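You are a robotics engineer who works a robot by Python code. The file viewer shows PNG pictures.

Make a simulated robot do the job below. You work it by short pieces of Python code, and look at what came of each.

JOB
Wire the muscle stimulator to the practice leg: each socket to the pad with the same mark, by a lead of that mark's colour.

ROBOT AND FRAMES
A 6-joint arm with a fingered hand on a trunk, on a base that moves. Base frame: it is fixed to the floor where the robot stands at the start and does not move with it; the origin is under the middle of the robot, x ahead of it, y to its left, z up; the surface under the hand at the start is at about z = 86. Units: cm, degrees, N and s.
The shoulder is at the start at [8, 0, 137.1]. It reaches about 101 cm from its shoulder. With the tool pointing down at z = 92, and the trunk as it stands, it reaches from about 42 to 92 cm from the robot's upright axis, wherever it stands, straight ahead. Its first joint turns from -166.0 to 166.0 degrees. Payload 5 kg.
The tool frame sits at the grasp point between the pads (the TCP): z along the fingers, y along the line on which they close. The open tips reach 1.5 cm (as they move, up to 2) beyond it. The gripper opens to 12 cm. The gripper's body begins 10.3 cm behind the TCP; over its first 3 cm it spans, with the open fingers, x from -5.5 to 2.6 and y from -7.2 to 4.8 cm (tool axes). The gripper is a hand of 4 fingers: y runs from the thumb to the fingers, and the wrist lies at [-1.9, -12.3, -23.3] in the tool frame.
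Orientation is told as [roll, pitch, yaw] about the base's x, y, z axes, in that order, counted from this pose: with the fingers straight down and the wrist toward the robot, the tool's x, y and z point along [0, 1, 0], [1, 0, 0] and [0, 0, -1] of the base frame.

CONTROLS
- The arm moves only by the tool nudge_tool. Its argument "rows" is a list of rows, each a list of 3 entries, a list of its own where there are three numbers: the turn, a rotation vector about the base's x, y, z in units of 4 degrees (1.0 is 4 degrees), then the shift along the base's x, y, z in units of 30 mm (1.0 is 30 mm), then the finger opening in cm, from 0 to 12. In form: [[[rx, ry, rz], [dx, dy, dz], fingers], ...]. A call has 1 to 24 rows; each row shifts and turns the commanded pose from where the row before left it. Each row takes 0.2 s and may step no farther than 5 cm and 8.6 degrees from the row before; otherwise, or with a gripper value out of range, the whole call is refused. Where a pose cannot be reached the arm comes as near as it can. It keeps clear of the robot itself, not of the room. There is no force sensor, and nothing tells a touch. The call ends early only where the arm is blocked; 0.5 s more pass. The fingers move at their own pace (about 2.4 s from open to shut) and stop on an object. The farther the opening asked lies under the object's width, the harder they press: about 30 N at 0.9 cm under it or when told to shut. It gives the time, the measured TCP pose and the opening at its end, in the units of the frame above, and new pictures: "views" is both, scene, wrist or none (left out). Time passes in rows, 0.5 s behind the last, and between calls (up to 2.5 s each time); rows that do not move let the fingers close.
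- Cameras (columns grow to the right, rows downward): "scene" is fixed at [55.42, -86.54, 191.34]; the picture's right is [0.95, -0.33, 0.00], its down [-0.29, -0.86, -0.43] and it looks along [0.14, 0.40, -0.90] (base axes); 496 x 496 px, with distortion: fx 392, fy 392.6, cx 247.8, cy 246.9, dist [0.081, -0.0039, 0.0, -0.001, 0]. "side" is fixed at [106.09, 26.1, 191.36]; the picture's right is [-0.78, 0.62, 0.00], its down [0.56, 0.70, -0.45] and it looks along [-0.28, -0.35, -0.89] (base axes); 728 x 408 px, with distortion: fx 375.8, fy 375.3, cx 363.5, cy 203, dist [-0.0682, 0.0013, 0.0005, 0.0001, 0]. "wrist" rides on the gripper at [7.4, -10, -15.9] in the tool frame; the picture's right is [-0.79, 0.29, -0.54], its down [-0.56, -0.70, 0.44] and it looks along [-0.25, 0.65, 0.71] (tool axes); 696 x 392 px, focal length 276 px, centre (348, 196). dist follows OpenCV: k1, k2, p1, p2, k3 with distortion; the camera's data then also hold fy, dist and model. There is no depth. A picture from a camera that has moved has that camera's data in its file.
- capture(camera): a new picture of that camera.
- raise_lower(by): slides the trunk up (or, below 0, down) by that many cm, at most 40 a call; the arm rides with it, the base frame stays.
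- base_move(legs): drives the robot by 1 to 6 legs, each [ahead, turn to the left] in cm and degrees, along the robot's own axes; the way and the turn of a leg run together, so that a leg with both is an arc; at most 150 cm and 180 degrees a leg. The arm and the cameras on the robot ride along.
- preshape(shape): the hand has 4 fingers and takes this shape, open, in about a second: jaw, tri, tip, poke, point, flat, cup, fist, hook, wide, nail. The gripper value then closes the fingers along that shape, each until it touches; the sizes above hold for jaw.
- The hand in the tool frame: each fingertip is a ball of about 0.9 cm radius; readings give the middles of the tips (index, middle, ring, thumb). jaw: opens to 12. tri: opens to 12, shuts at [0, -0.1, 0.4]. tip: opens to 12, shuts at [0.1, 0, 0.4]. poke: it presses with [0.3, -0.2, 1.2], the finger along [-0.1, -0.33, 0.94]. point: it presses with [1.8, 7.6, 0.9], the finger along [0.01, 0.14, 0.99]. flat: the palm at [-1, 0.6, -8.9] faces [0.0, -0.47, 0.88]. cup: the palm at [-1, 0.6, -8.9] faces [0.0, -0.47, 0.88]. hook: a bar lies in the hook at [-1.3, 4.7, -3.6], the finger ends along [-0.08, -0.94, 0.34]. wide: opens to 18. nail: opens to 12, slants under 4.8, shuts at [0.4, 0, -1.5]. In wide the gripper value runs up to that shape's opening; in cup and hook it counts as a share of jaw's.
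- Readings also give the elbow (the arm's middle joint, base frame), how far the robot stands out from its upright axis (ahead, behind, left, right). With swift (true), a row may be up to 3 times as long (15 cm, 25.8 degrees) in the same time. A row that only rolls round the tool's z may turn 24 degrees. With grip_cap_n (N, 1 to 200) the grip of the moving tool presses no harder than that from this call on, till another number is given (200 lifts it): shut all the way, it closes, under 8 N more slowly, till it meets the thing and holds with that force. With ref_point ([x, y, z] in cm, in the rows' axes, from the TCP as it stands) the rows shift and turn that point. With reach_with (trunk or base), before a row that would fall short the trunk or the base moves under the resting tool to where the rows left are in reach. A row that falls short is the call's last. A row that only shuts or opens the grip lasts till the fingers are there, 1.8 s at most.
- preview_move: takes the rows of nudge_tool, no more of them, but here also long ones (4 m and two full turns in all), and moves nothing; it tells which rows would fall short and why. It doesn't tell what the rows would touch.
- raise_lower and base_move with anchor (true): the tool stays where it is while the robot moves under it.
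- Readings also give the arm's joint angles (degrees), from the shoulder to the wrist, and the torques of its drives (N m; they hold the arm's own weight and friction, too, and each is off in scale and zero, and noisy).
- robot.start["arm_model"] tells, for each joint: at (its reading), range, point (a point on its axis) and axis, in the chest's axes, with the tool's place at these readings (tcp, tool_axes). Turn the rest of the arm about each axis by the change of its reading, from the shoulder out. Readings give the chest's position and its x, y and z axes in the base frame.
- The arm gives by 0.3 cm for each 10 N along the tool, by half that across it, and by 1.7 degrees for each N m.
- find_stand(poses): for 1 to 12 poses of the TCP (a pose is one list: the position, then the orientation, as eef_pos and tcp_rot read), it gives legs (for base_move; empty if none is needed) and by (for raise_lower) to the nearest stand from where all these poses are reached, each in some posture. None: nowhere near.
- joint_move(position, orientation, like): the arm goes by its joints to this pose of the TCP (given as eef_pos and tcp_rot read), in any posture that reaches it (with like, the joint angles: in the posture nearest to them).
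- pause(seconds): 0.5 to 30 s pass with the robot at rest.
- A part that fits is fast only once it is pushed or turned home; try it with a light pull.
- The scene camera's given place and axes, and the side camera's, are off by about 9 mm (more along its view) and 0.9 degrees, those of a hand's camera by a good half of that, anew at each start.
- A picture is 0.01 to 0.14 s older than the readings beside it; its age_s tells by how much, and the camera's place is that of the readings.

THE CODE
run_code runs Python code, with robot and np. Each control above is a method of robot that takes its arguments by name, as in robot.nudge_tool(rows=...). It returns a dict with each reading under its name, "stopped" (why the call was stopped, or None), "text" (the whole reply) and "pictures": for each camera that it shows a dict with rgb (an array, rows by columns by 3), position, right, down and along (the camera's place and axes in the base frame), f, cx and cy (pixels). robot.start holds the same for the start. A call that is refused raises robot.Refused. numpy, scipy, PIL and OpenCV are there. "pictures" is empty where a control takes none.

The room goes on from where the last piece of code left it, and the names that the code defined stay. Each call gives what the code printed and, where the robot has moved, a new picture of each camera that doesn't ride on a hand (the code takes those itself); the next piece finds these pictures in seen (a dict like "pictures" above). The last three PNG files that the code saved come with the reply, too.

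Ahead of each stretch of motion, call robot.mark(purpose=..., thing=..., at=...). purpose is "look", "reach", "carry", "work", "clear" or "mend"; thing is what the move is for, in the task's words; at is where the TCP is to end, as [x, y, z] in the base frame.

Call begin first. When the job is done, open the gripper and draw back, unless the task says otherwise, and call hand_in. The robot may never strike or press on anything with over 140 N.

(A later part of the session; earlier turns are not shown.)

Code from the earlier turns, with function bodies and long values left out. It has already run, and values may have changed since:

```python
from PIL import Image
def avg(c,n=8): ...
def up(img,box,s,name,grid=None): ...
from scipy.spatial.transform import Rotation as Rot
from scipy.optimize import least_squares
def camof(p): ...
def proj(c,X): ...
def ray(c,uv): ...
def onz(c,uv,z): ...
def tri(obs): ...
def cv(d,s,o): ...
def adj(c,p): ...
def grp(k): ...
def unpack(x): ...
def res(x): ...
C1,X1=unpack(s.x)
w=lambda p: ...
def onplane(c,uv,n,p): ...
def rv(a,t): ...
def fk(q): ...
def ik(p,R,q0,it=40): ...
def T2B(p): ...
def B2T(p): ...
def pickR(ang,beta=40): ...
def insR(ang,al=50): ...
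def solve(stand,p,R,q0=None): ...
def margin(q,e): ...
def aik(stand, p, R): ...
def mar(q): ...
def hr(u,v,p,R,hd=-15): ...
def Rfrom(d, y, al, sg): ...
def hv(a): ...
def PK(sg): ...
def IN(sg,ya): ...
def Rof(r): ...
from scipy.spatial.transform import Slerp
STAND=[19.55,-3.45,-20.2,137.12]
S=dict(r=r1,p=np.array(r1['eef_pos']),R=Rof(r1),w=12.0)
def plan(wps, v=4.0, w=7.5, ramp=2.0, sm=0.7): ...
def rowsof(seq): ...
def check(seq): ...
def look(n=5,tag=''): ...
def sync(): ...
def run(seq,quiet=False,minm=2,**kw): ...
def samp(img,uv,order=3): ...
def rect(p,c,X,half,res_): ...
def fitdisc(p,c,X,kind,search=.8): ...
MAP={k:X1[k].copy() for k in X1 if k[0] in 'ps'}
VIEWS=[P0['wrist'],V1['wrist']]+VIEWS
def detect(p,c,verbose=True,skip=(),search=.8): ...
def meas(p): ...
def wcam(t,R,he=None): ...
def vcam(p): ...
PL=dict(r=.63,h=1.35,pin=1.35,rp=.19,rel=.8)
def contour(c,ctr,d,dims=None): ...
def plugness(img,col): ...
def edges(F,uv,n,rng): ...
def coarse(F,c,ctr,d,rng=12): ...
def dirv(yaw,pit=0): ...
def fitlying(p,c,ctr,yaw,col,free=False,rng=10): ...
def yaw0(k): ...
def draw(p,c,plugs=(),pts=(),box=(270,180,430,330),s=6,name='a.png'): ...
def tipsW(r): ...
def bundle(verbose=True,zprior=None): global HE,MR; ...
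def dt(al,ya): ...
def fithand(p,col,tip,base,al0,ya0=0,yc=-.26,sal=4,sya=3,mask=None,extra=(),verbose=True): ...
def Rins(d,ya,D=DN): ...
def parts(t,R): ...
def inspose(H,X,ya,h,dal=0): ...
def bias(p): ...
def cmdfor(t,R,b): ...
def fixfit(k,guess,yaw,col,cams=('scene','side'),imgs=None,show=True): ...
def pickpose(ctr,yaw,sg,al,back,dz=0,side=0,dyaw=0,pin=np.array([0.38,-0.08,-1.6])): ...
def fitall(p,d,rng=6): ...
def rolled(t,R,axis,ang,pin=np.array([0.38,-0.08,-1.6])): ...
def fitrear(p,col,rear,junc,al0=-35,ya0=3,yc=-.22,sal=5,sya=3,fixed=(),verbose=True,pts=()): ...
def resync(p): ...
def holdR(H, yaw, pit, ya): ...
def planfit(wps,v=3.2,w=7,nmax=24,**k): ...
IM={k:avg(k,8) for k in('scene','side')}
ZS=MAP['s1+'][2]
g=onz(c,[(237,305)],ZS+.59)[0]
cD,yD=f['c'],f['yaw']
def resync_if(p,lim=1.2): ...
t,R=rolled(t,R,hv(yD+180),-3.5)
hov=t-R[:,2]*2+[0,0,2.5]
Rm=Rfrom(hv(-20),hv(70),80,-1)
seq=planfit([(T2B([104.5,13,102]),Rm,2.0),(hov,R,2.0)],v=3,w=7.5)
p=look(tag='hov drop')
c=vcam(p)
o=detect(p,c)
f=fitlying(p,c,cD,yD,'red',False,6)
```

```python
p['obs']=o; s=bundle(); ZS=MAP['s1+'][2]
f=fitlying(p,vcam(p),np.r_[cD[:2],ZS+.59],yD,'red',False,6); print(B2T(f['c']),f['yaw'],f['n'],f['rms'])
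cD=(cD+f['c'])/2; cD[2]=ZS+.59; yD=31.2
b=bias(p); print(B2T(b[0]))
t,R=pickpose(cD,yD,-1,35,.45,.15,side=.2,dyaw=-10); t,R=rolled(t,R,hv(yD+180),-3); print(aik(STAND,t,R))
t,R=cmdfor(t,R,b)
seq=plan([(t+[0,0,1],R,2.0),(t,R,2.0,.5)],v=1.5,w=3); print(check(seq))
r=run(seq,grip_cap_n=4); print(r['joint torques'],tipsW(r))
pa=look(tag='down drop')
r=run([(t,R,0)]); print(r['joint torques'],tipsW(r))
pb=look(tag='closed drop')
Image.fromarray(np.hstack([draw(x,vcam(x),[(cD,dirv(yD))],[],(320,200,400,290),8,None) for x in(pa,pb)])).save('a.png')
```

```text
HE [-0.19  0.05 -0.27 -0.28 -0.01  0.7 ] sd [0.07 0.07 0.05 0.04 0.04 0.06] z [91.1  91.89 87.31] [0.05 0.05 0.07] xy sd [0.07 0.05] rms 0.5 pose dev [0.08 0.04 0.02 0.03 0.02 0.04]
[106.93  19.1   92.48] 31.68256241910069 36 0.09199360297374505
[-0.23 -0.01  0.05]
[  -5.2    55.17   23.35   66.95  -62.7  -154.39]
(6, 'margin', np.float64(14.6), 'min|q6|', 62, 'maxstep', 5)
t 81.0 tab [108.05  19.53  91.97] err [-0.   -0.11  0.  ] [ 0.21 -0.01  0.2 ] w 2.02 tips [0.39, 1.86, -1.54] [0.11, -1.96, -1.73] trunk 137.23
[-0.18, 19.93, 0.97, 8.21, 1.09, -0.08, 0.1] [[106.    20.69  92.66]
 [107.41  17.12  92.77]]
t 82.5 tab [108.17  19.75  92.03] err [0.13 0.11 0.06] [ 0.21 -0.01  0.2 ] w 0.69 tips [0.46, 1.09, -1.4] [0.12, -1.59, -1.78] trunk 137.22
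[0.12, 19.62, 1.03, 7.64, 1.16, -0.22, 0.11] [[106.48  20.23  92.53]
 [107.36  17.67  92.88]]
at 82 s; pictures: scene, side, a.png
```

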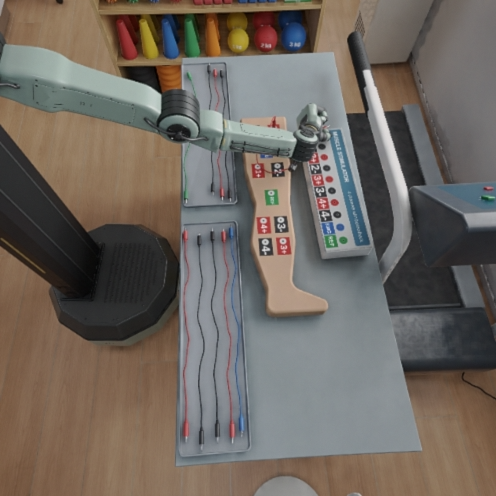

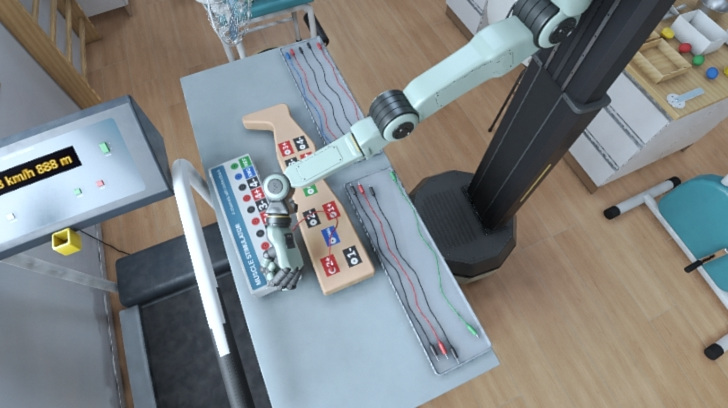

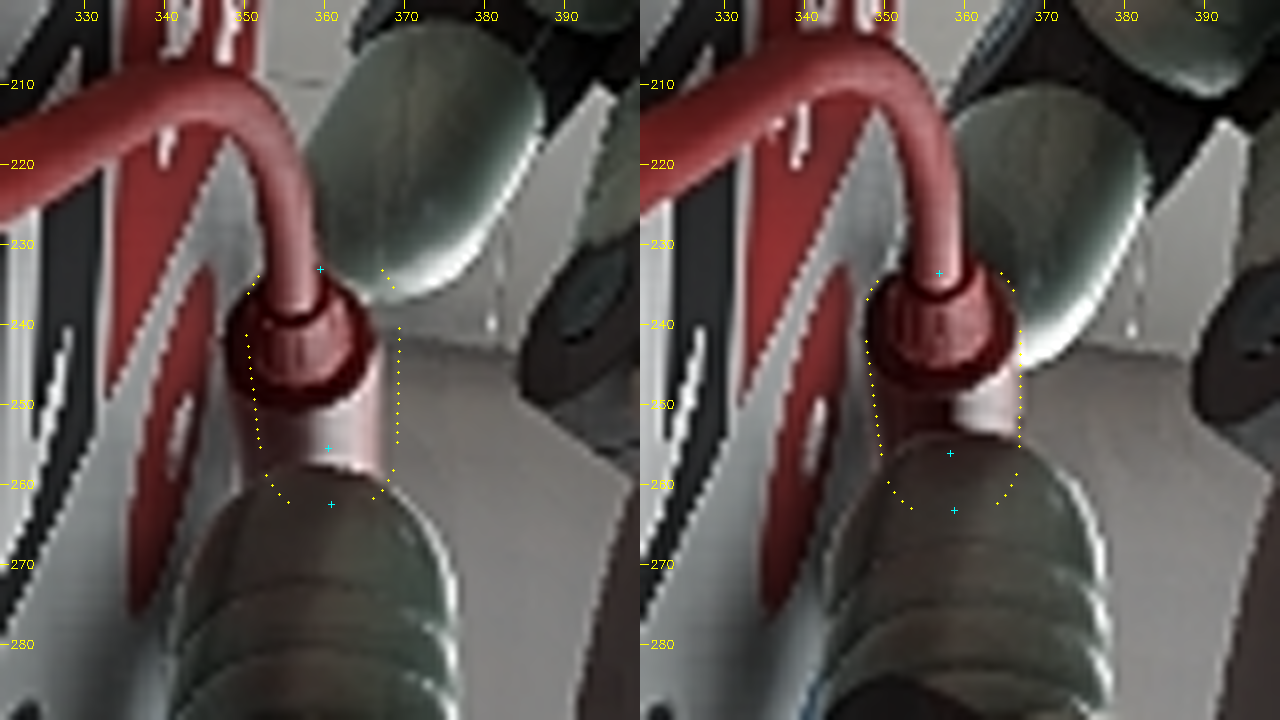

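```python
H=fitrear(pb,'red',(357.1,240.6),(356.7,233.5),al0=-35,ya0=-6,sal=2.5,pts=[(350,255),(367,250)])
robot.mark(purpose='carry',thing='red plug to socket 2+',at=(MAP['s2+']+[0,0,2]).tolist())
p0=S['p'].copy()
w1=[(p0+[0,0,2.5],S['R'],0,.35),(T2B([104,27,102]),holdR(H,10,-8,98),0),(T2B([96,43,112]),holdR(H,-10,-15,78),0),(T2B([92,50,114]),holdR(H,-25,-20,63),0)]
seq=planfit(w1,v=4,w=7,ramp=1.5); print(check(seq))
sv=dict(S); S.update(p=seq[-1][0],R=seq[-1][1])
t,R=inspose(H,MAP['s2+'],-20,4)
seq2=planfit([(T2B([101,33,113]),holdR(H,-55,-35,33),0),(T2B([107,19,107]),holdR(H,-90,-55,0),0),(t,R,0)],v=4,w=8); print(check(seq2)); S.update(sv)
r=run(seq)
pc=look(3,'far'); 
Image.fromarray(np.hstack([up(x['rgb'],(333,220,378,265),10,None,5) for x in(pb,pc)])).save('a.png')
```

```text
in hand [  0.24  -0.16  -1.02 -38.24   2.29] sd [0.07 0.09 0.12 1.06 2.13] tip [-1.47 -0.05  1.14] n 7 res [ 0.33 -0.29 -0.17 -0.23  0.54 -1.3   2.76] pinch behind centre 0.50 off axis 0.18
(14, 'margin', np.float64(17.6), 'min|q6|', 63, 'maxstep', 15)
(17, 'margin', np.float64(29.4), 'min|q6|', 63, 'maxstep', 6)
t 85.7 tab [ 91.97  50.01 113.92] err [-0.03  0.01 -0.08] [-0.21 -0.06 -0.01] w 0.0 tips [0.64, 0.49, -1.5] [0.35, -0.89, -1.7] trunk 137.17
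at 86 s; pictures: scene, side, a.png
```

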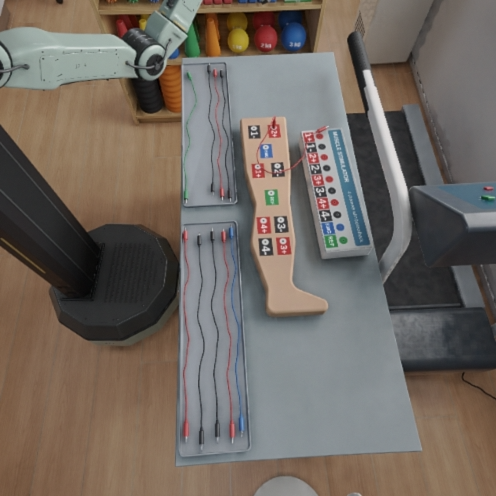

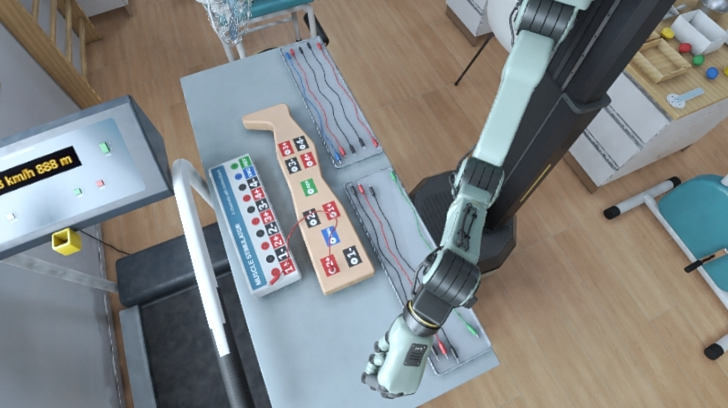

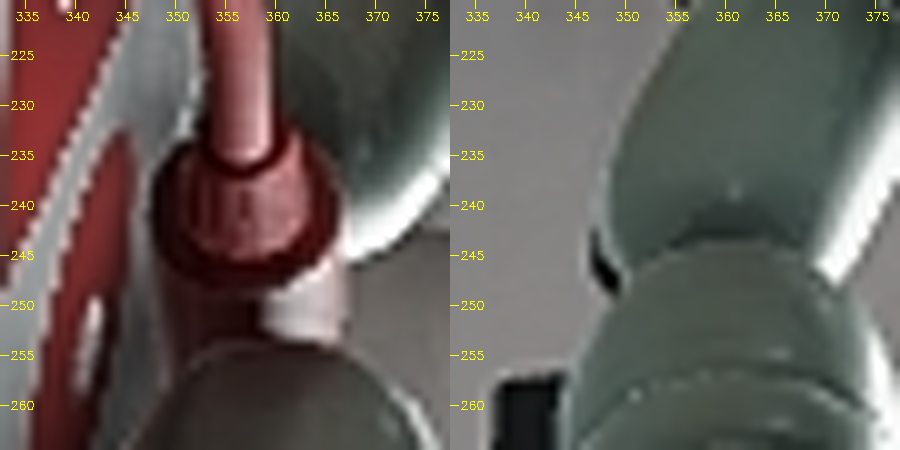

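```python
IM={k:avg(k,6) for k in('scene','side')}
g=onz(C1['scene'],[(321.5,130)],ZS+.59)[0]
cD,yD=fixfit('drop',g,30,'red',imgs=IM)
Image.fromarray(np.hstack([draw(IM['scene'],C1['scene'],[(cD,dirv(yD))],[],(295,110,345,160),10,None),draw(IM['side'],C1['side'],[(cD,dirv(yD))],[],(250,250,300,300),10,None)])).save('b.png')
for dy in(0,-5,-10):
    t,R=pickpose(cD,yD,-1,35,.45,.15,side=.1,dyaw=dy); print(dy,aik(STAND,t,R))
```

```text
drop scene [106.69  19.11] 27.4 0.44
drop side [106.4   18.78] 30.1 0.73
0 None
-5 [  -5.19   54.73   25.16   64.51  -64.49 -155.6 ]
-10 [  -6.01   48.6    37.62   61.06  -62.23 -146.35]
at 86 s; pictures: b.png
```

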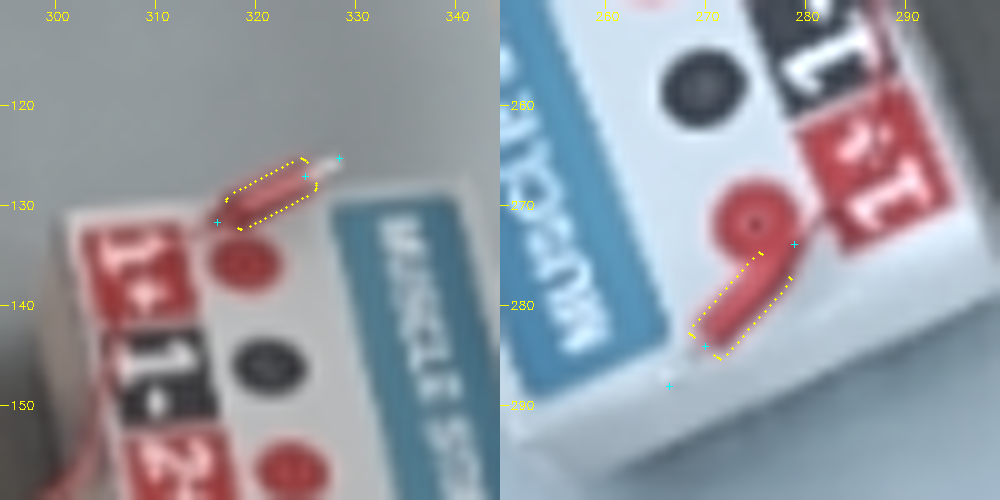

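```python
cD=T2B([106.62,19.02,ZS+.59]); yD=28.7
t,R=pickpose(cD,yD,-1,35,.45,.15,side=.1,dyaw=-7); t,R=rolled(t,R,hv(yD+180),-2); print(aik(STAND,t,R))
robot.mark(purpose='mend',thing='fallen red plug',at=t.tolist())
hov=t-R[:,2]*1.5+[0,0,2.2]
seq=planfit([(T2B([101,30,104]),Slerp([0,1],Rot.from_matrix([S['R'],R]))(.7).as_matrix(),2.0),(hov,R,2.0,.8)],v=4,w=7); seq=[(a,b_,2.0) for a,b_,w in seq]; print(check(seq))
r=run(seq,grip_cap_n=8)
p=look(tag='hov drop2'); c=vcam(p); o=detect(p,c)
def pnp(p,o,use_plane=True):
    t0,R0=meas(p); ks=list(o); X=np.array([MAP[k] for k in ks]); uv=np.array([o[k] for k in ks])
    f=lambda x:(t0+x[:3],Rot.from_rotvec(np.radians(x[3:])).as_matrix()@R0)
    s=least_squares(lambda x:np.r_[((proj(wcam(*f(x)),X)-uv)/.3).ravel(),x[:3]/.07,x[3:]/.1],np.zeros(6),loss='soft_l1'); p['pose']=f(s.x); p['obs']=o
    print('pnp',ks,B2T(s.x[:3]),'res',np.abs(s.fun[:-6]).max().round(1))
pnp(p,o); c=vcam(p)
f=fitlying(p,c,cD,yD,'red',False,5); print(B2T(f['c']),f['yaw'],f['n'],f['rms'],B2T(bias(p)[0]))
_=draw(p,c,[(f['c'],dirv(f['yaw']))],[MAP['s1+']],(270,190,400,310),5)
```

```text
[  -5.21   53.52   27.03   65.48  -63.57 -153.09]
(13, 'margin', np.float64(29.5), 'min|q6|', 68, 'maxstep', 11)
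t 88.8 tab [106.39  19.02  95.07] err [-0.05 -0.05 -0.01] [0.09 0.09 0.11] w 2.06 tips [0.42, 1.97, -1.43] [0.26, -1.97, -1.64] trunk 137.14
   s1+ [296.64 258.34] [0.26 0.05] r 1.21 n 48 rms 0.008 con 108
   s1- [261.72 313.27] [0.23 0.  ] r 1.22 n 48 rms 0.006 con 133
pnp ['s1+', 's1-'] [-0.13  0.07 -0.05] res 0.5
[106.66  19.08  92.48] 27.49474051375703 38 0.1155536843910919 [-0.17  0.05 -0.08]
at 89 s; pictures: scene, side, a.png
```

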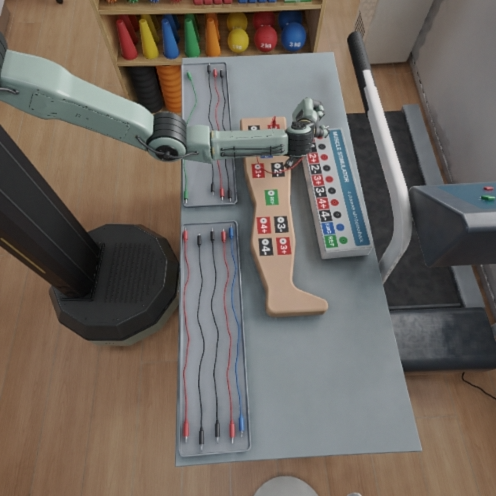

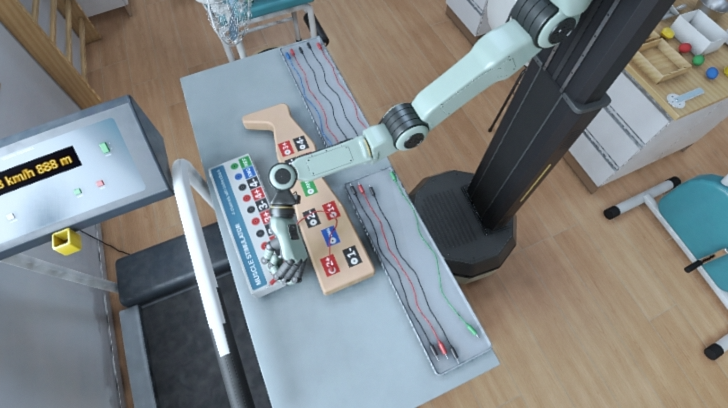

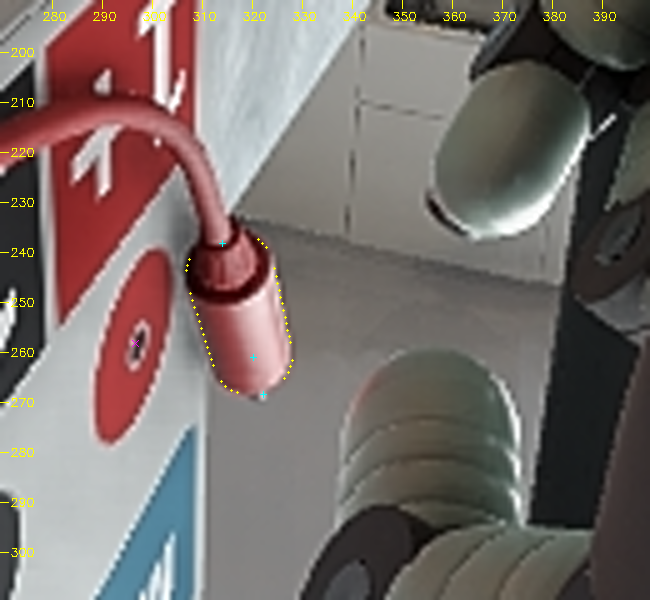

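```python
cD,yD=f['c'],f['yaw']; b=bias(p)
t,R=pickpose(cD,yD,-1,35,.5,.17,side=.1,dyaw=-6); t,R=rolled(t,R,hv(yD+180),-2); t,R=cmdfor(t,R,b)
seq=plan([(t+[0,0,.8],R,2.0),(t,R,2.0,.5)],v=1.5,w=3)+[(t,R,2.0),(t,R,0)]; print(check(seq))
r=run(seq,grip_cap_n=8); print(r['joint torques'],tipsW(r))
pb=look(tag='closed drop2')
if r['width']<.62:
    robot.mark(purpose='carry',thing='red plug to socket 2+',at=(MAP['s2+']+[0,0,2]).tolist())
    r=run([(t+[0,0,z],R,0) for z in(.15,.4,.9,1.6)],grip_cap_n=5)
pc=look(tag='lift drop2')
Image.fromarray(np.hstack([up(x['rgb'],(325,210,395,280),9,None,10) for x in(pb,pc)])).save('a.png')
```

```text
(7, 'margin', np.float64(19.2), 'min|q6|', 63, 'maxstep', 6)
t 91.5 tab [107.64  19.64  92.19] err [-0.1   0.09  0.07] [ 0.07  0.27 -0.08] w 0.63 tips [0.42, 1.11, -1.47] [0.26, -1.52, -1.69] trunk 137.14
[1.52, 20.36, 1.03, 9.59, 1.24, 0.23, 0.03] [[105.9   20.13  92.74]
 [106.77  17.64  92.9 ]]
at 92 s; pictures: scene, side, a.png
```

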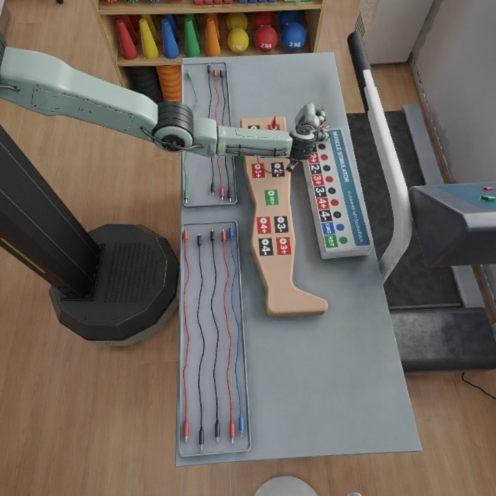

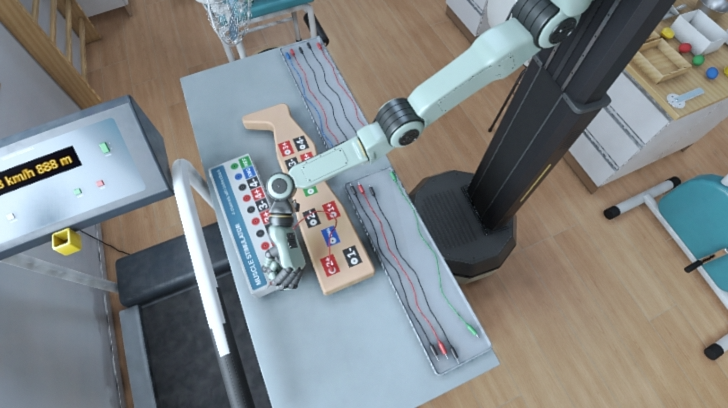

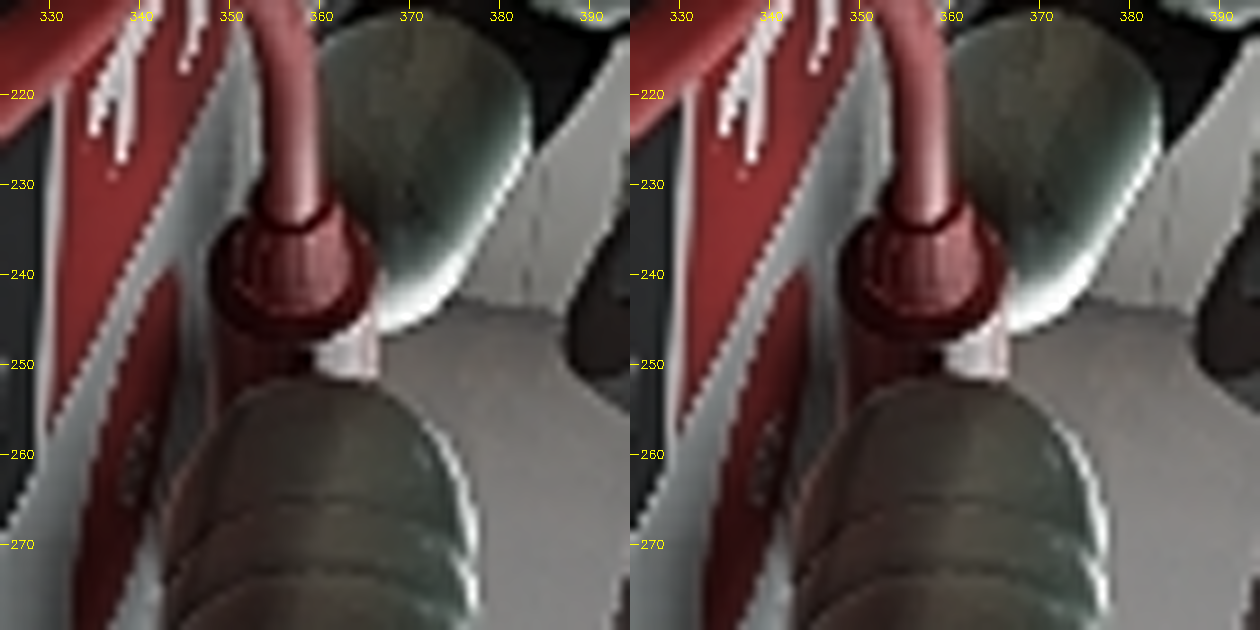

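```python
robot.mark(purpose='carry',thing='red plug to socket 2+',at=(MAP['s2+']+[0,0,2]).tolist())
r=run([(t+[0,0,z],R,0) for z in(.15,.4,.9,1.6)],grip_cap_n=7); print(r['joint torques'])
pc=look(tag='lift drop2')
Image.fromarray(np.hstack([up(x['rgb'],(325,210,395,280),9,None,10) for x in(pb,pc)])).save('a.png')
```

```text
t 92.8 tab [107.66  19.39  93.58] err [-0.08 -0.15 -0.14] [ 0.07  0.27 -0.18] w 0.53 tips [0.61, 1.01, -1.47] [0.28, -1.62, -1.58] trunk 137.14
[-0.11, 22.05, 0.97, 10.16, 2.33, 0.17, -0.02]
at 93 s; pictures: scene, side, a.png
```

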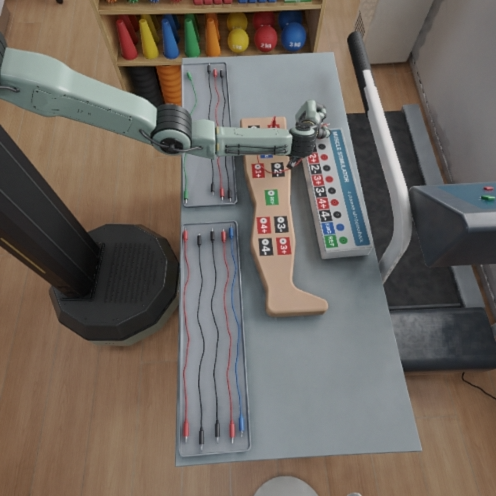

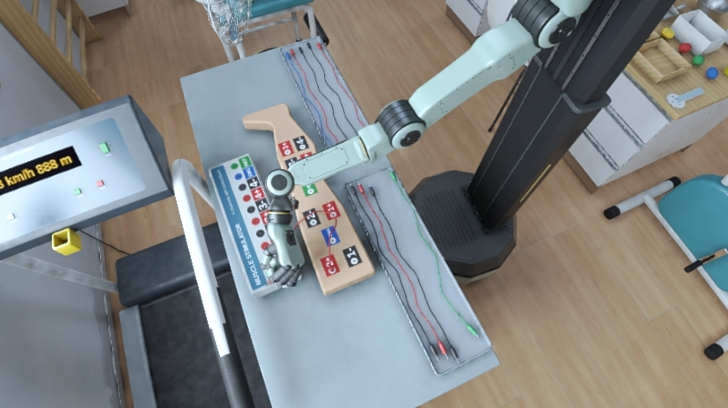

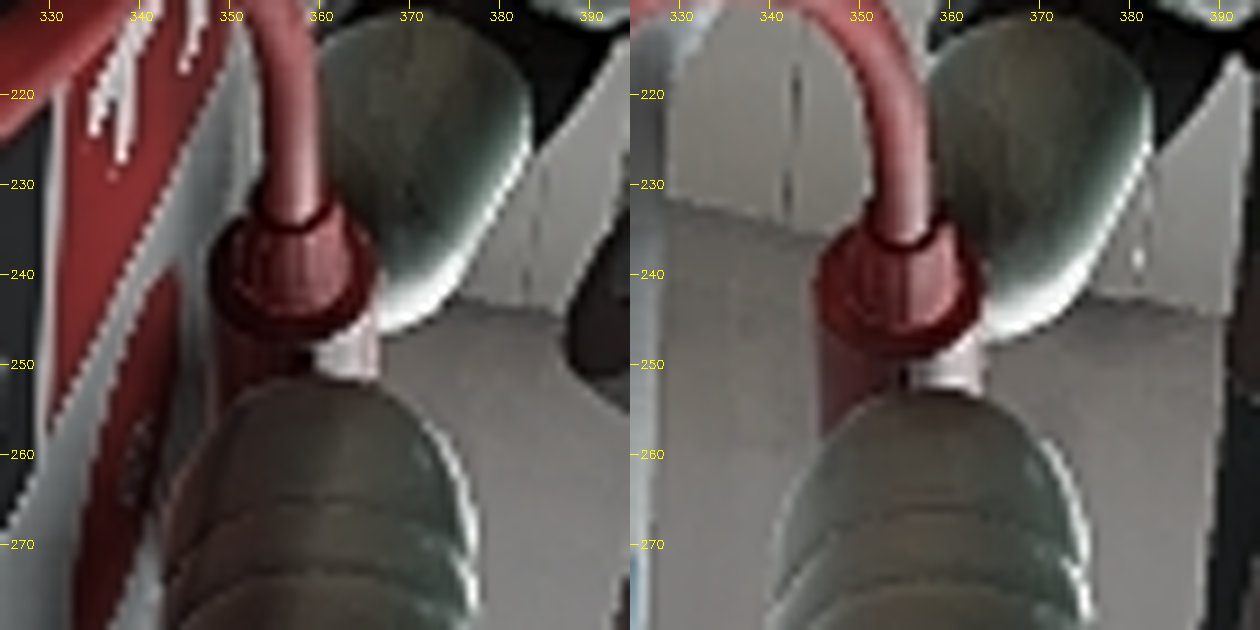

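```python
H=fitrear(pc,'red',(354.2,241.4),(354.3,234.2),al0=-36,ya0=-3,sal=3,pts=[(345.3,255),(363.6,251)])
p0=S['p'].copy()
w1=[(T2B([104,27,102]),holdR(H,10,-8,98),0),(T2B([96,43,112]),holdR(H,-10,-15,78),0),(T2B([92,50,114]),holdR(H,-25,-20,63),0)]
seq=planfit(w1,v=4,w=7,ramp=2.5); print(check(seq))
r=run(seq,grip_cap_n=5)
pe=look(3,'far')
Image.fromarray(np.hstack([up(x['rgb'],(333,220,378,265),10,None,5) for x in(pc,pe)])).save('a.png')
```

```text
in hand [  0.35  -0.24  -0.76 -35.57  -0.02] sd [0.05 0.07 0.09 0.95 1.96] tip [-1.25 -0.24  1.47] n 10 res [ 0.58 -0.23  0.41 -0.43 -0.24  0.14  0.99] pinch behind centre 0.64 off axis 0.40
(13, 'margin', np.float64(29.2), 'min|q6|', 66, 'maxstep', 12)
t 95.8 tab [ 91.96  50.09 113.87] err [-0.04  0.09 -0.13] [ 0.15 -0.04 -0.29] w 0.46 tips [0.61, 1.01, -1.47] [0.19, -1.53, -1.7] trunk 137.13
at 96 s; pictures: scene, side, a.png
```

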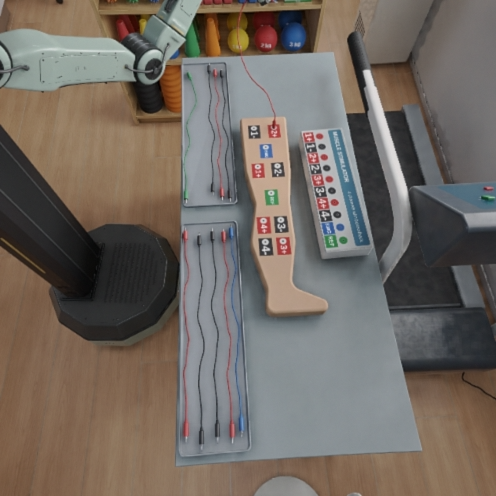

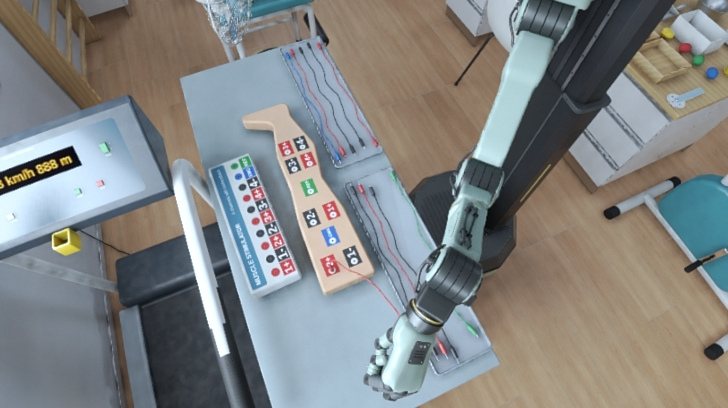

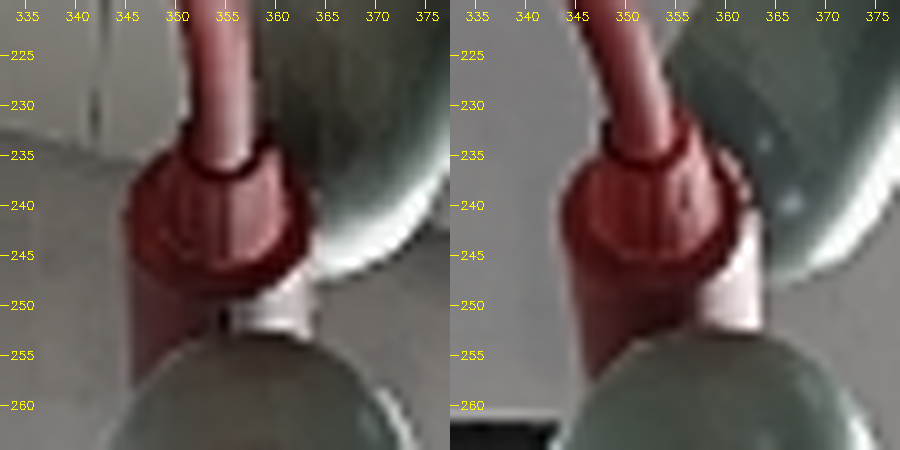

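```python
H=fitrear(pe,'red',(352.7,241.0),(351.7,233.2),al0=-39,ya0=0,sal=3,pts=[(345.5,255),(363.7,251)])
YA=-20
t,R=inspose(H,MAP['s2+'],YA,3)
seq2=planfit([(T2B([101,34,112]),holdR(H,-55,-35,33),0),(T2B([107,19,106]),holdR(H,-90,-55,0),0),(t+[0,0,2],R,0),(t,R,0,.6)],v=4,w=8); print(check(seq2))
r=run(seq2)
p=look(4,tag='hov s2+ b'); c=vcam(p); o=detect(p,c); IM={k:avg(k,6) for k in('scene','side')}
pnp(p,{k:v for k,v in o.items() if k!='s2+'}); t,R=p['pose']
a=up(p['rgb'],(333,220,378,265),14,None,5); b_=draw(IM['side'],C1['side'],[(t+R@H['c'],R@H['d'])],[MAP['s2+']],(240,215,285,260),14,None)
Image.fromarray(np.hstack([a,b_])).save('a.png')
```

```text
in hand [  0.37  -0.24  -0.8  -40.06   0.13] sd [0.05 0.07 0.1  1.05 1.68] tip [-1.4  -0.23  1.31] n 13 res [ 0.36 -0.74  0.36  0.05 -0.3  -0.35  0.04] pinch behind centre 0.57 off axis 0.44
(18, 'margin', np.float64(31.4), 'min|q6|', 60, 'maxstep', 6)
t 100.4 tab [106.04   8.34  96.71] err [-0.07 -0.09 -0.08] [ 0.19  0.11 -0.2 ] w 0.45 tips [0.61, 1.01, -1.47] [0.19, -1.53, -1.7] trunk 137.03
   s1+ [256.82 304.25] [-0.01 -0.09] r 1.20 n 48 rms 0.004 con 135
   s1- [308.32 297.45] [-0.06 -0.08] r 1.20 n 48 rms 0.004 con 136
pnp ['s1+', 's1-'] [0.01 0.07 0.03] res 1.0
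at 101 s; pictures: scene, side, a.png
```

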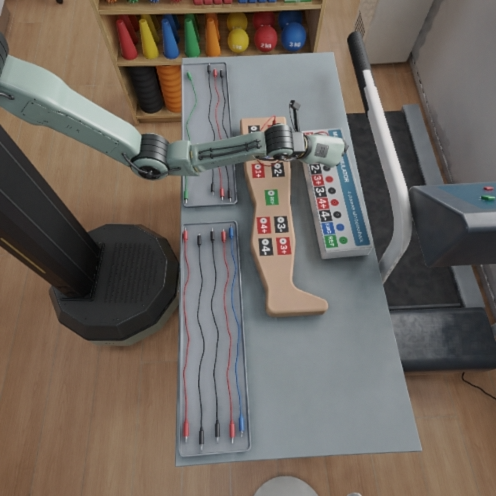

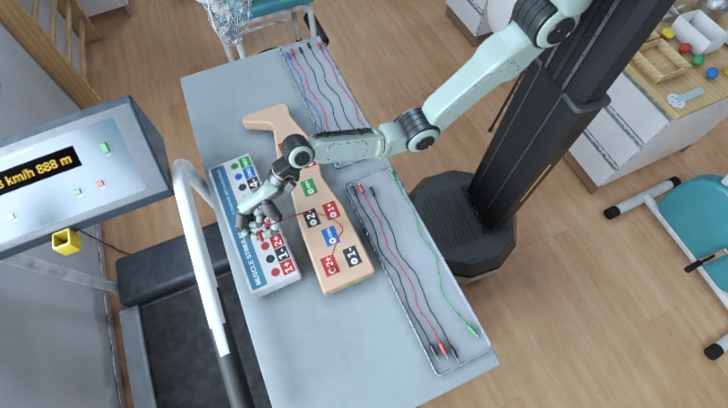

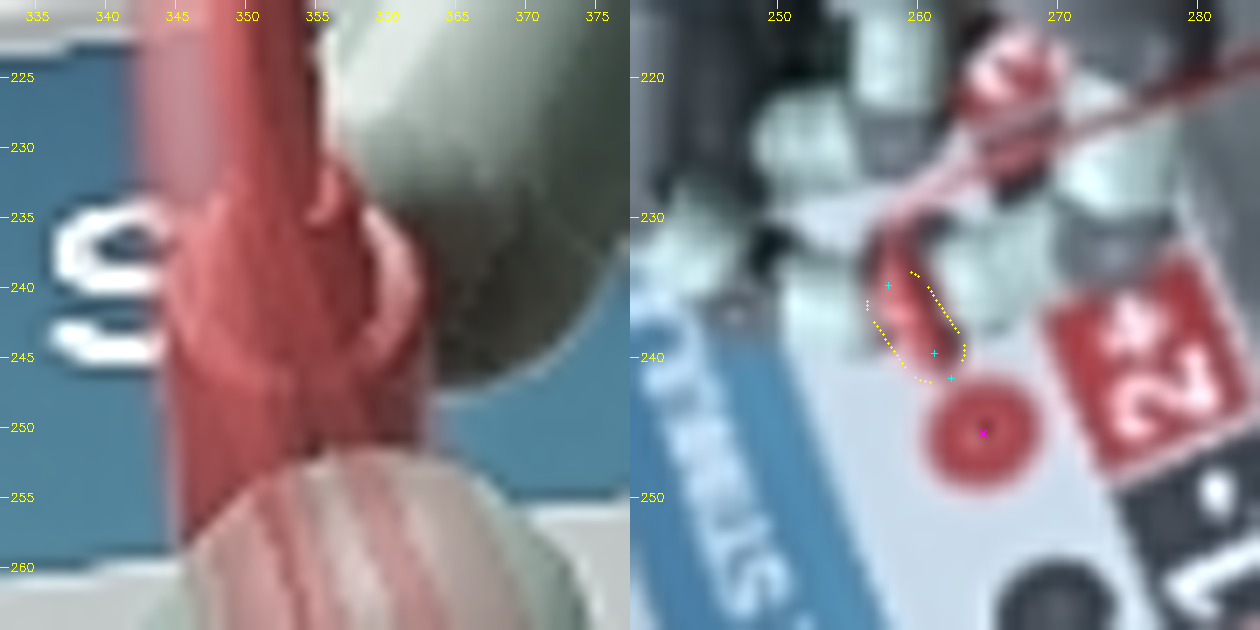

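```python
p=look(3,tag='hov s2+ c'); c=vcam(p); o=detect(p,c); IM={k:avg(k,5) for k in('scene','side')}
pnp(p,{k:v for k,v in o.items() if k!='s2+'}); t,R=p['pose']
a=up(p['rgb'],(333,220,378,265),14,None,5); b_=draw(IM['side'],C1['side'],[(t+R@H['c'],R@H['d'])],[MAP['s2+']],(240,215,285,260),14,None)
Image.fromarray(np.hstack([a,b_])).save('a.png'); _=up(p['rgb'],(0,0,696,392),1,'b.png')
```

```text
s1+ [256.97 304.32] [-0.02 -0.1 ] r 1.20 n 48 rms 0.004 con 132
   s1- [308.47 297.51] [-0.06 -0.09] r 1.20 n 48 rms 0.005 con 133
pnp ['s1+', 's1-'] [0.02 0.08 0.04] res 1.0
at 101 s; pictures: a.png, b.png
```

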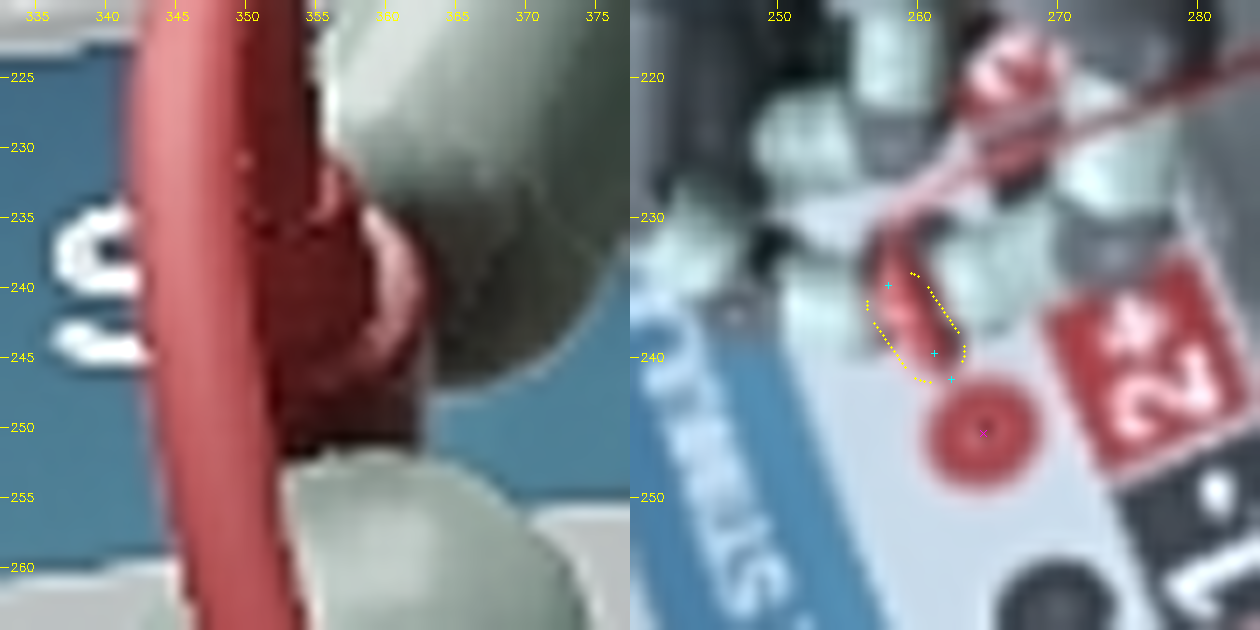

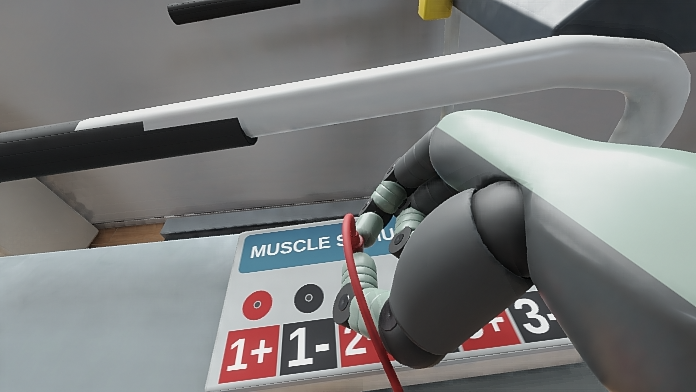

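```python
H=fitrear(p,'red',(353.2,240.7),(352.6,233.2),al0=-39,ya0=0,sal=3,pts=[(345.3,257),(363.1,250)])
b=bias(p); X=MAP['s2+']
robot.mark(purpose='work',thing='press red plug into socket 2+',at=inspose(H,X,YA,-1.38)[0].tolist())
P_=lambda h:cmdfor(*inspose(H,X,YA,h),b)
seq=[(*P_(h),0) for h in(2.2,1.2,.5,.1,-.25)]
r=run(seq,grip_cap_n=5); print(r['joint torques'])
p1=look(3,'in s2+ 1')
r=run([(*P_(h),0) for h in(-.4,-.7,-1.0)],grip_cap_n=16); print(r['joint torques'])
p2=look(3,'in s2+ 2')
ims=[]
for x in(p1,p2):
    pnp(x,{k:v for k,v in detect(x,vcam(x),False).items() if k!='s2+'}); t,R=x['pose']; print('tip',B2T(t+R@H['tip']-X))
    ims.append(draw(x,vcam(x),[(t+R@H['c'],R@H['d'])],[],(333,220,378,265),14,None))
Image.fromarray(np.hstack(ims)).save('a.png')
```

```text
in hand [  0.94  -0.76  -1.73 -36.04   6.21] sd [0.08 0.11 0.15 1.05 2.17] tip [-0.67 -0.46  0.48] n 17 res [-1.79 -1.68 -1.72  0.3  -6.79  0.99  2.07] pinch behind centre -0.55 off axis 0.59
t 102.5 tab [106.48   8.22  92.62] err [ 0.02 -0.13  0.22] [-0.04 -0.17 -0.1 ] w 0.4 tips [0.51, 0.89, -1.58] [0.19, -1.53, -1.7] trunk 137.12
[-0.28, 19.38, 0.91, 10.77, 0.59, 1.02, -0.06]
t 103.7 tab [106.5    8.16  92.07] err [ 0.04 -0.19  0.42] [-0.05 -0.49 -0.01] w 0.35 tips [0.45, 0.76, -1.51] [0.28, -1.51, -1.71] trunk 137.04
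[-0.91, 17.09, 0.96, 9.05, 0.24, 0.62, -0.17]
pnp ['s1+', 's1-'] [-0.13  0.04 -0.04] res 1.3
tip [-0.04 -0.1  -0.1 ]
pnp ['s1+', 's1-'] [-0.08  0.02 -0.04] res 1.2
tip [-0.03 -0.12 -0.61]
at 104 s; pictures: scene, side, a.png
```

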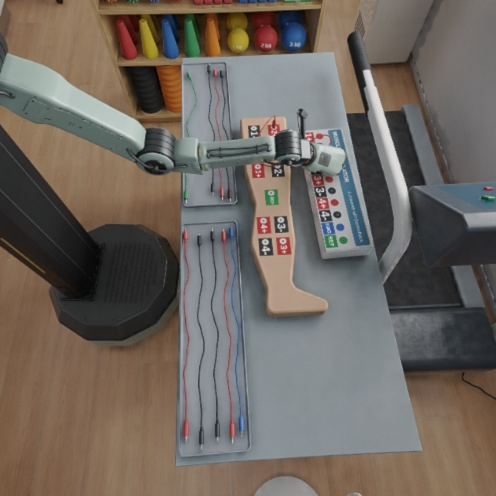

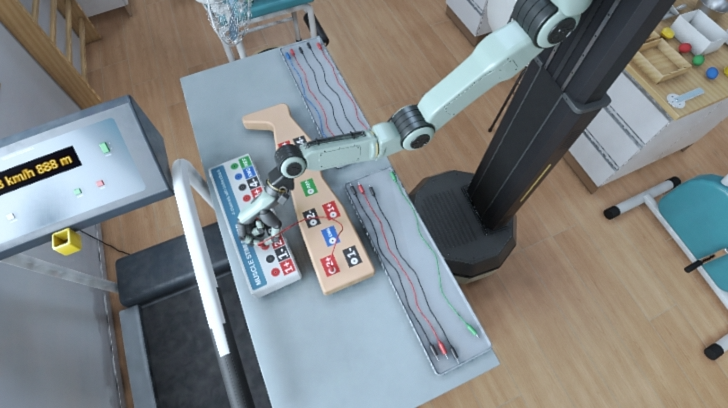

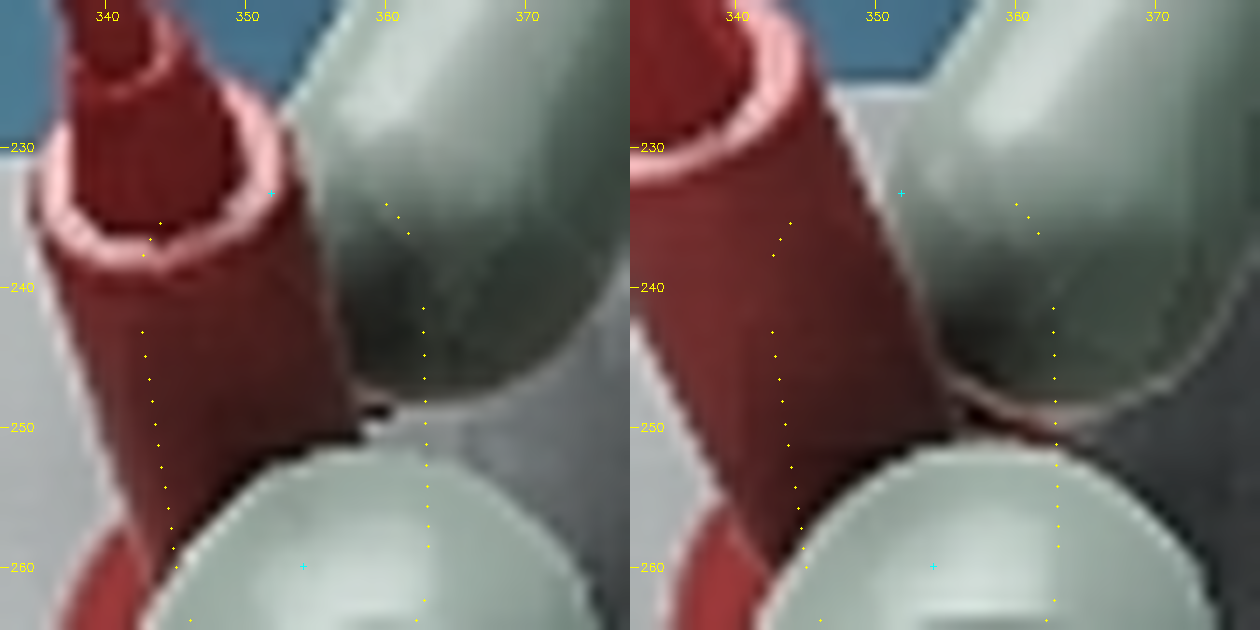

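```python
p=look(4,'miss s2+'); IM={k:avg(k,5) for k in('scene','side')}
pnp(p,{k:v for k,v in detect(p,vcam(p),False).items() if k!='s2+'}); c=vcam(p)
a=draw(p,c,[],[X],(305,190,385,290),8,None); b_=draw(IM['side'],C1['side'],[],[X],(245,222,285,262),20,None)
Image.fromarray(np.hstack([a,b_])).save('a.png'); print(tipsW(S['r']),B2T(X))
```

```text
pnp ['s1+', 's1-'] [-0.08  0.02 -0.04] res 1.1
[[107.17   7.36  93.47]
 [104.96   7.88  93.76]] [105.8    8.29  91.89]
at 104 s; pictures: a.png
```

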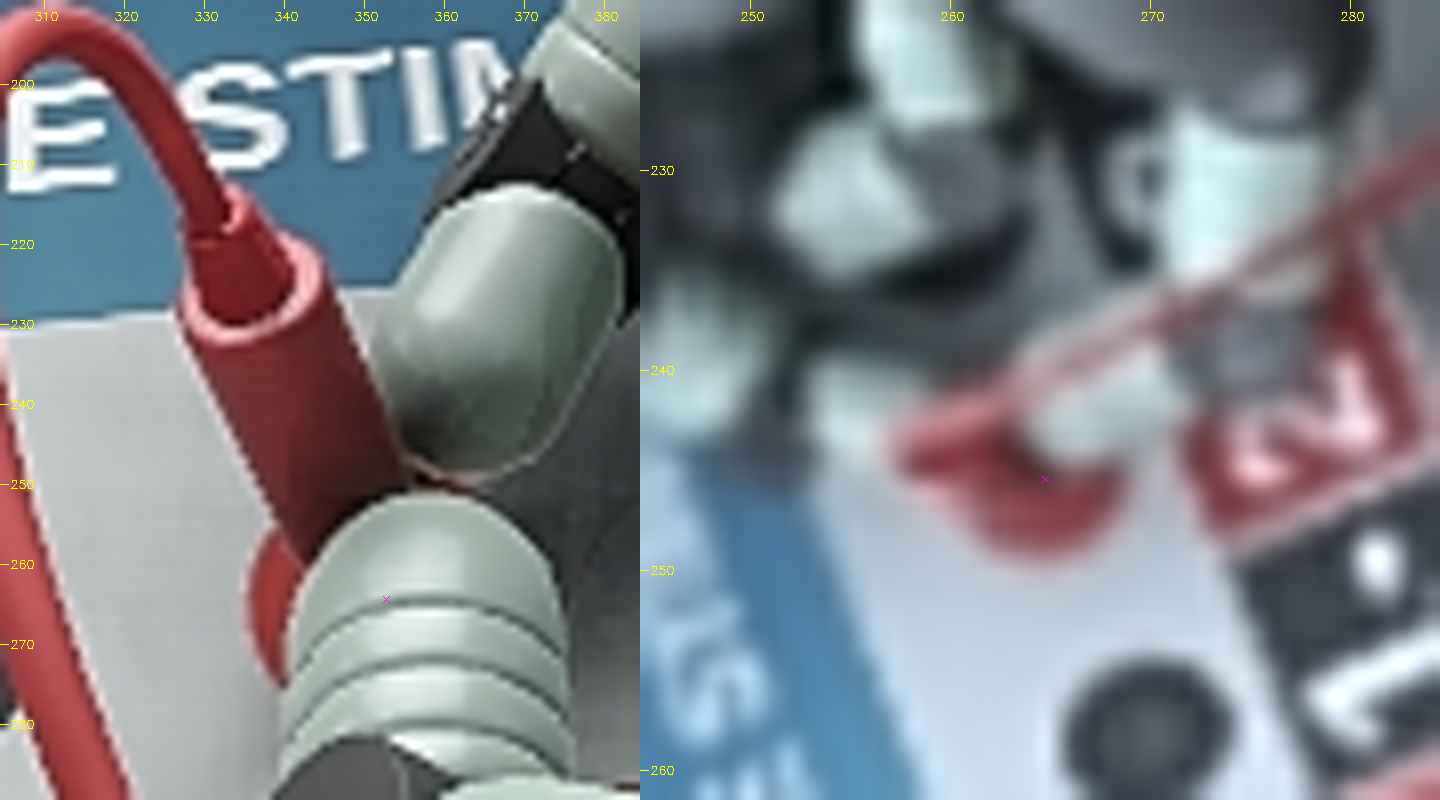

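```python
def linedist(u,q):
    L=[(u[0],u[11]),(u[12],u[23])]; ds=[]
    for a_,b_ in L:
        e=(b_-a_)/np.linalg.norm(b_-a_); w=np.array(q)-a_; ds.append(e[0]*w[1]-e[1]*w[0])
    return min(ds,key=abs)
def fitman(p,rear=None,junc=None,pts=(),tip=None,base=None,al0=-38,ya0=0,yc=-.24,sal=5,sya=3,syc=.07,ztip=None,fixed=()):
    c0=wcam(np.zeros(3),np.eye(3)); t,R=p.get('pose') or meas(p)
    if rear is not None: x=np.r_[onplane(c0,[rear],[0,1,0],[0,yc,0])[0]+PL['h']*dt(al0,ya0),al0,ya0]
    else: x=np.r_[onplane(c0,[base],[0,1,0],[0,yc,0])[0]-PL['h']*dt(al0,ya0),al0,ya0]
    def rs(y):
        d=dt(*y[3:]); u=contour(c0,y[:3],d)[0]; pin=y[:3]+d*((np.array([.4,0,-1.5])-y[:3])@d); r=[[linedist(u,q)/.3 for q in pts]]
        for q,s_,sg in((rear,-PL['h'],.4),(junc,-PL['h']-PL['rel'],.4),(tip,PL['h']+PL['pin'],.4),(base,PL['h'],.6)):
            if q is not None: r.append((proj(c0,y[:3]+d*s_)[0]-q)/sg)
        r+=[(proj(C1[cn],t+R@(y[:3]+d*s_))[0]-np.array(q))/sg for cn,q,s_,sg in fixed]
        if ztip: r.append([((t+R@(y[:3]+d*(PL['h']+PL['pin'])))[2]-ztip[0])/ztip[1]])
        r.append([(pin[1]-yc)/syc,(y[3]-al0)/sal,(y[4]-ya0)/sya]); return np.concatenate(r)
    s=least_squares(rs,x,loss='soft_l1'); x=s.x; d=dt(*x[3:]); sd=np.sqrt(np.diag(np.linalg.inv(s.jac.T@s.jac)))
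    out=dict(c=x[:3],d=d,al=x[3],ya=x[4],tip=x[:3]+d*(PL['h']+PL['pin'])); pin=(x[:3]-[.4,-.2,-1.52]); out['back']=pin@d; out['off']=np.linalg.norm(pin-d*(pin@d)); out['worst']=np.abs(s.fun).max()
    print('in hand',x,'sd',sd,'tip',out['tip'],'worst %.1f pinch behind centre %.2f off axis %.2f'%(out['worst'],out['back'],out['off']))
    return out
t,R=p['pose']
for syc in(.1,1):
    H2=fitman(p,(335.7,225.5),(330.7,215.6),[(327.6,230),(335,245),(342.3,259),(346,226),(350,236.5),(354.3,247)],al0=-55,sal=20,sya=15,yc=-.37,syc=syc)
    print('tip',B2T(t+R@H2['tip']-X),'dir',B2T(R@H2['d']),'face',B2T(t+R@(H2['c']+1.37*H2['d'])-X))
Hp=fitman(VIEWS[-4],(353.2,240.7),(352.6,233.2),[(345.3,257),(363.1,250),(343.9,243)],al0=-39,sal=3)
a=draw(p,c,[(t+R@H2['c'],R@H2['d'])],[X],(305,190,385,290),8,None); b_=draw(IM['side'],C1['side'],[(t+R@H2['c'],R@H2['d'])],[X],(245,222,285,262),20,None)
Image.fromarray(np.hstack([a,b_])).save('a.png')
```

```text
in hand [  1.33  -0.    -0.75 -62.79 -14.1 ] sd [0.13 0.18 0.26 4.79 5.5 ] tip [-1.04 -0.67  0.47] worst 3.7 pinch behind centre -0.51 off axis 1.11
tip [-0.35 -0.33 -0.79] dir [-0.46 -0.3  -0.84] face [0.28 0.08 0.37]
in hand [  1.18   0.43  -0.18 -60.86 -12.12] sd [0.16 0.21 0.31 5.17 6.07] tip [-1.17 -0.15  1.13] worst 1.8 pinch behind centre -0.16 off axis 1.66
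tip [ 0.18 -0.22 -1.45] dir [-0.42 -0.29 -0.86] face [ 0.76  0.17 -0.26]
in hand [  0.39  -0.26  -0.8  -38.06  -0.52] sd [0.07 0.07 0.11 1.04 2.15] tip [-1.3  -0.29  1.37] worst 0.7 pinch behind centre 0.57 off axis 0.44
at 104 s; pictures: a.png
```

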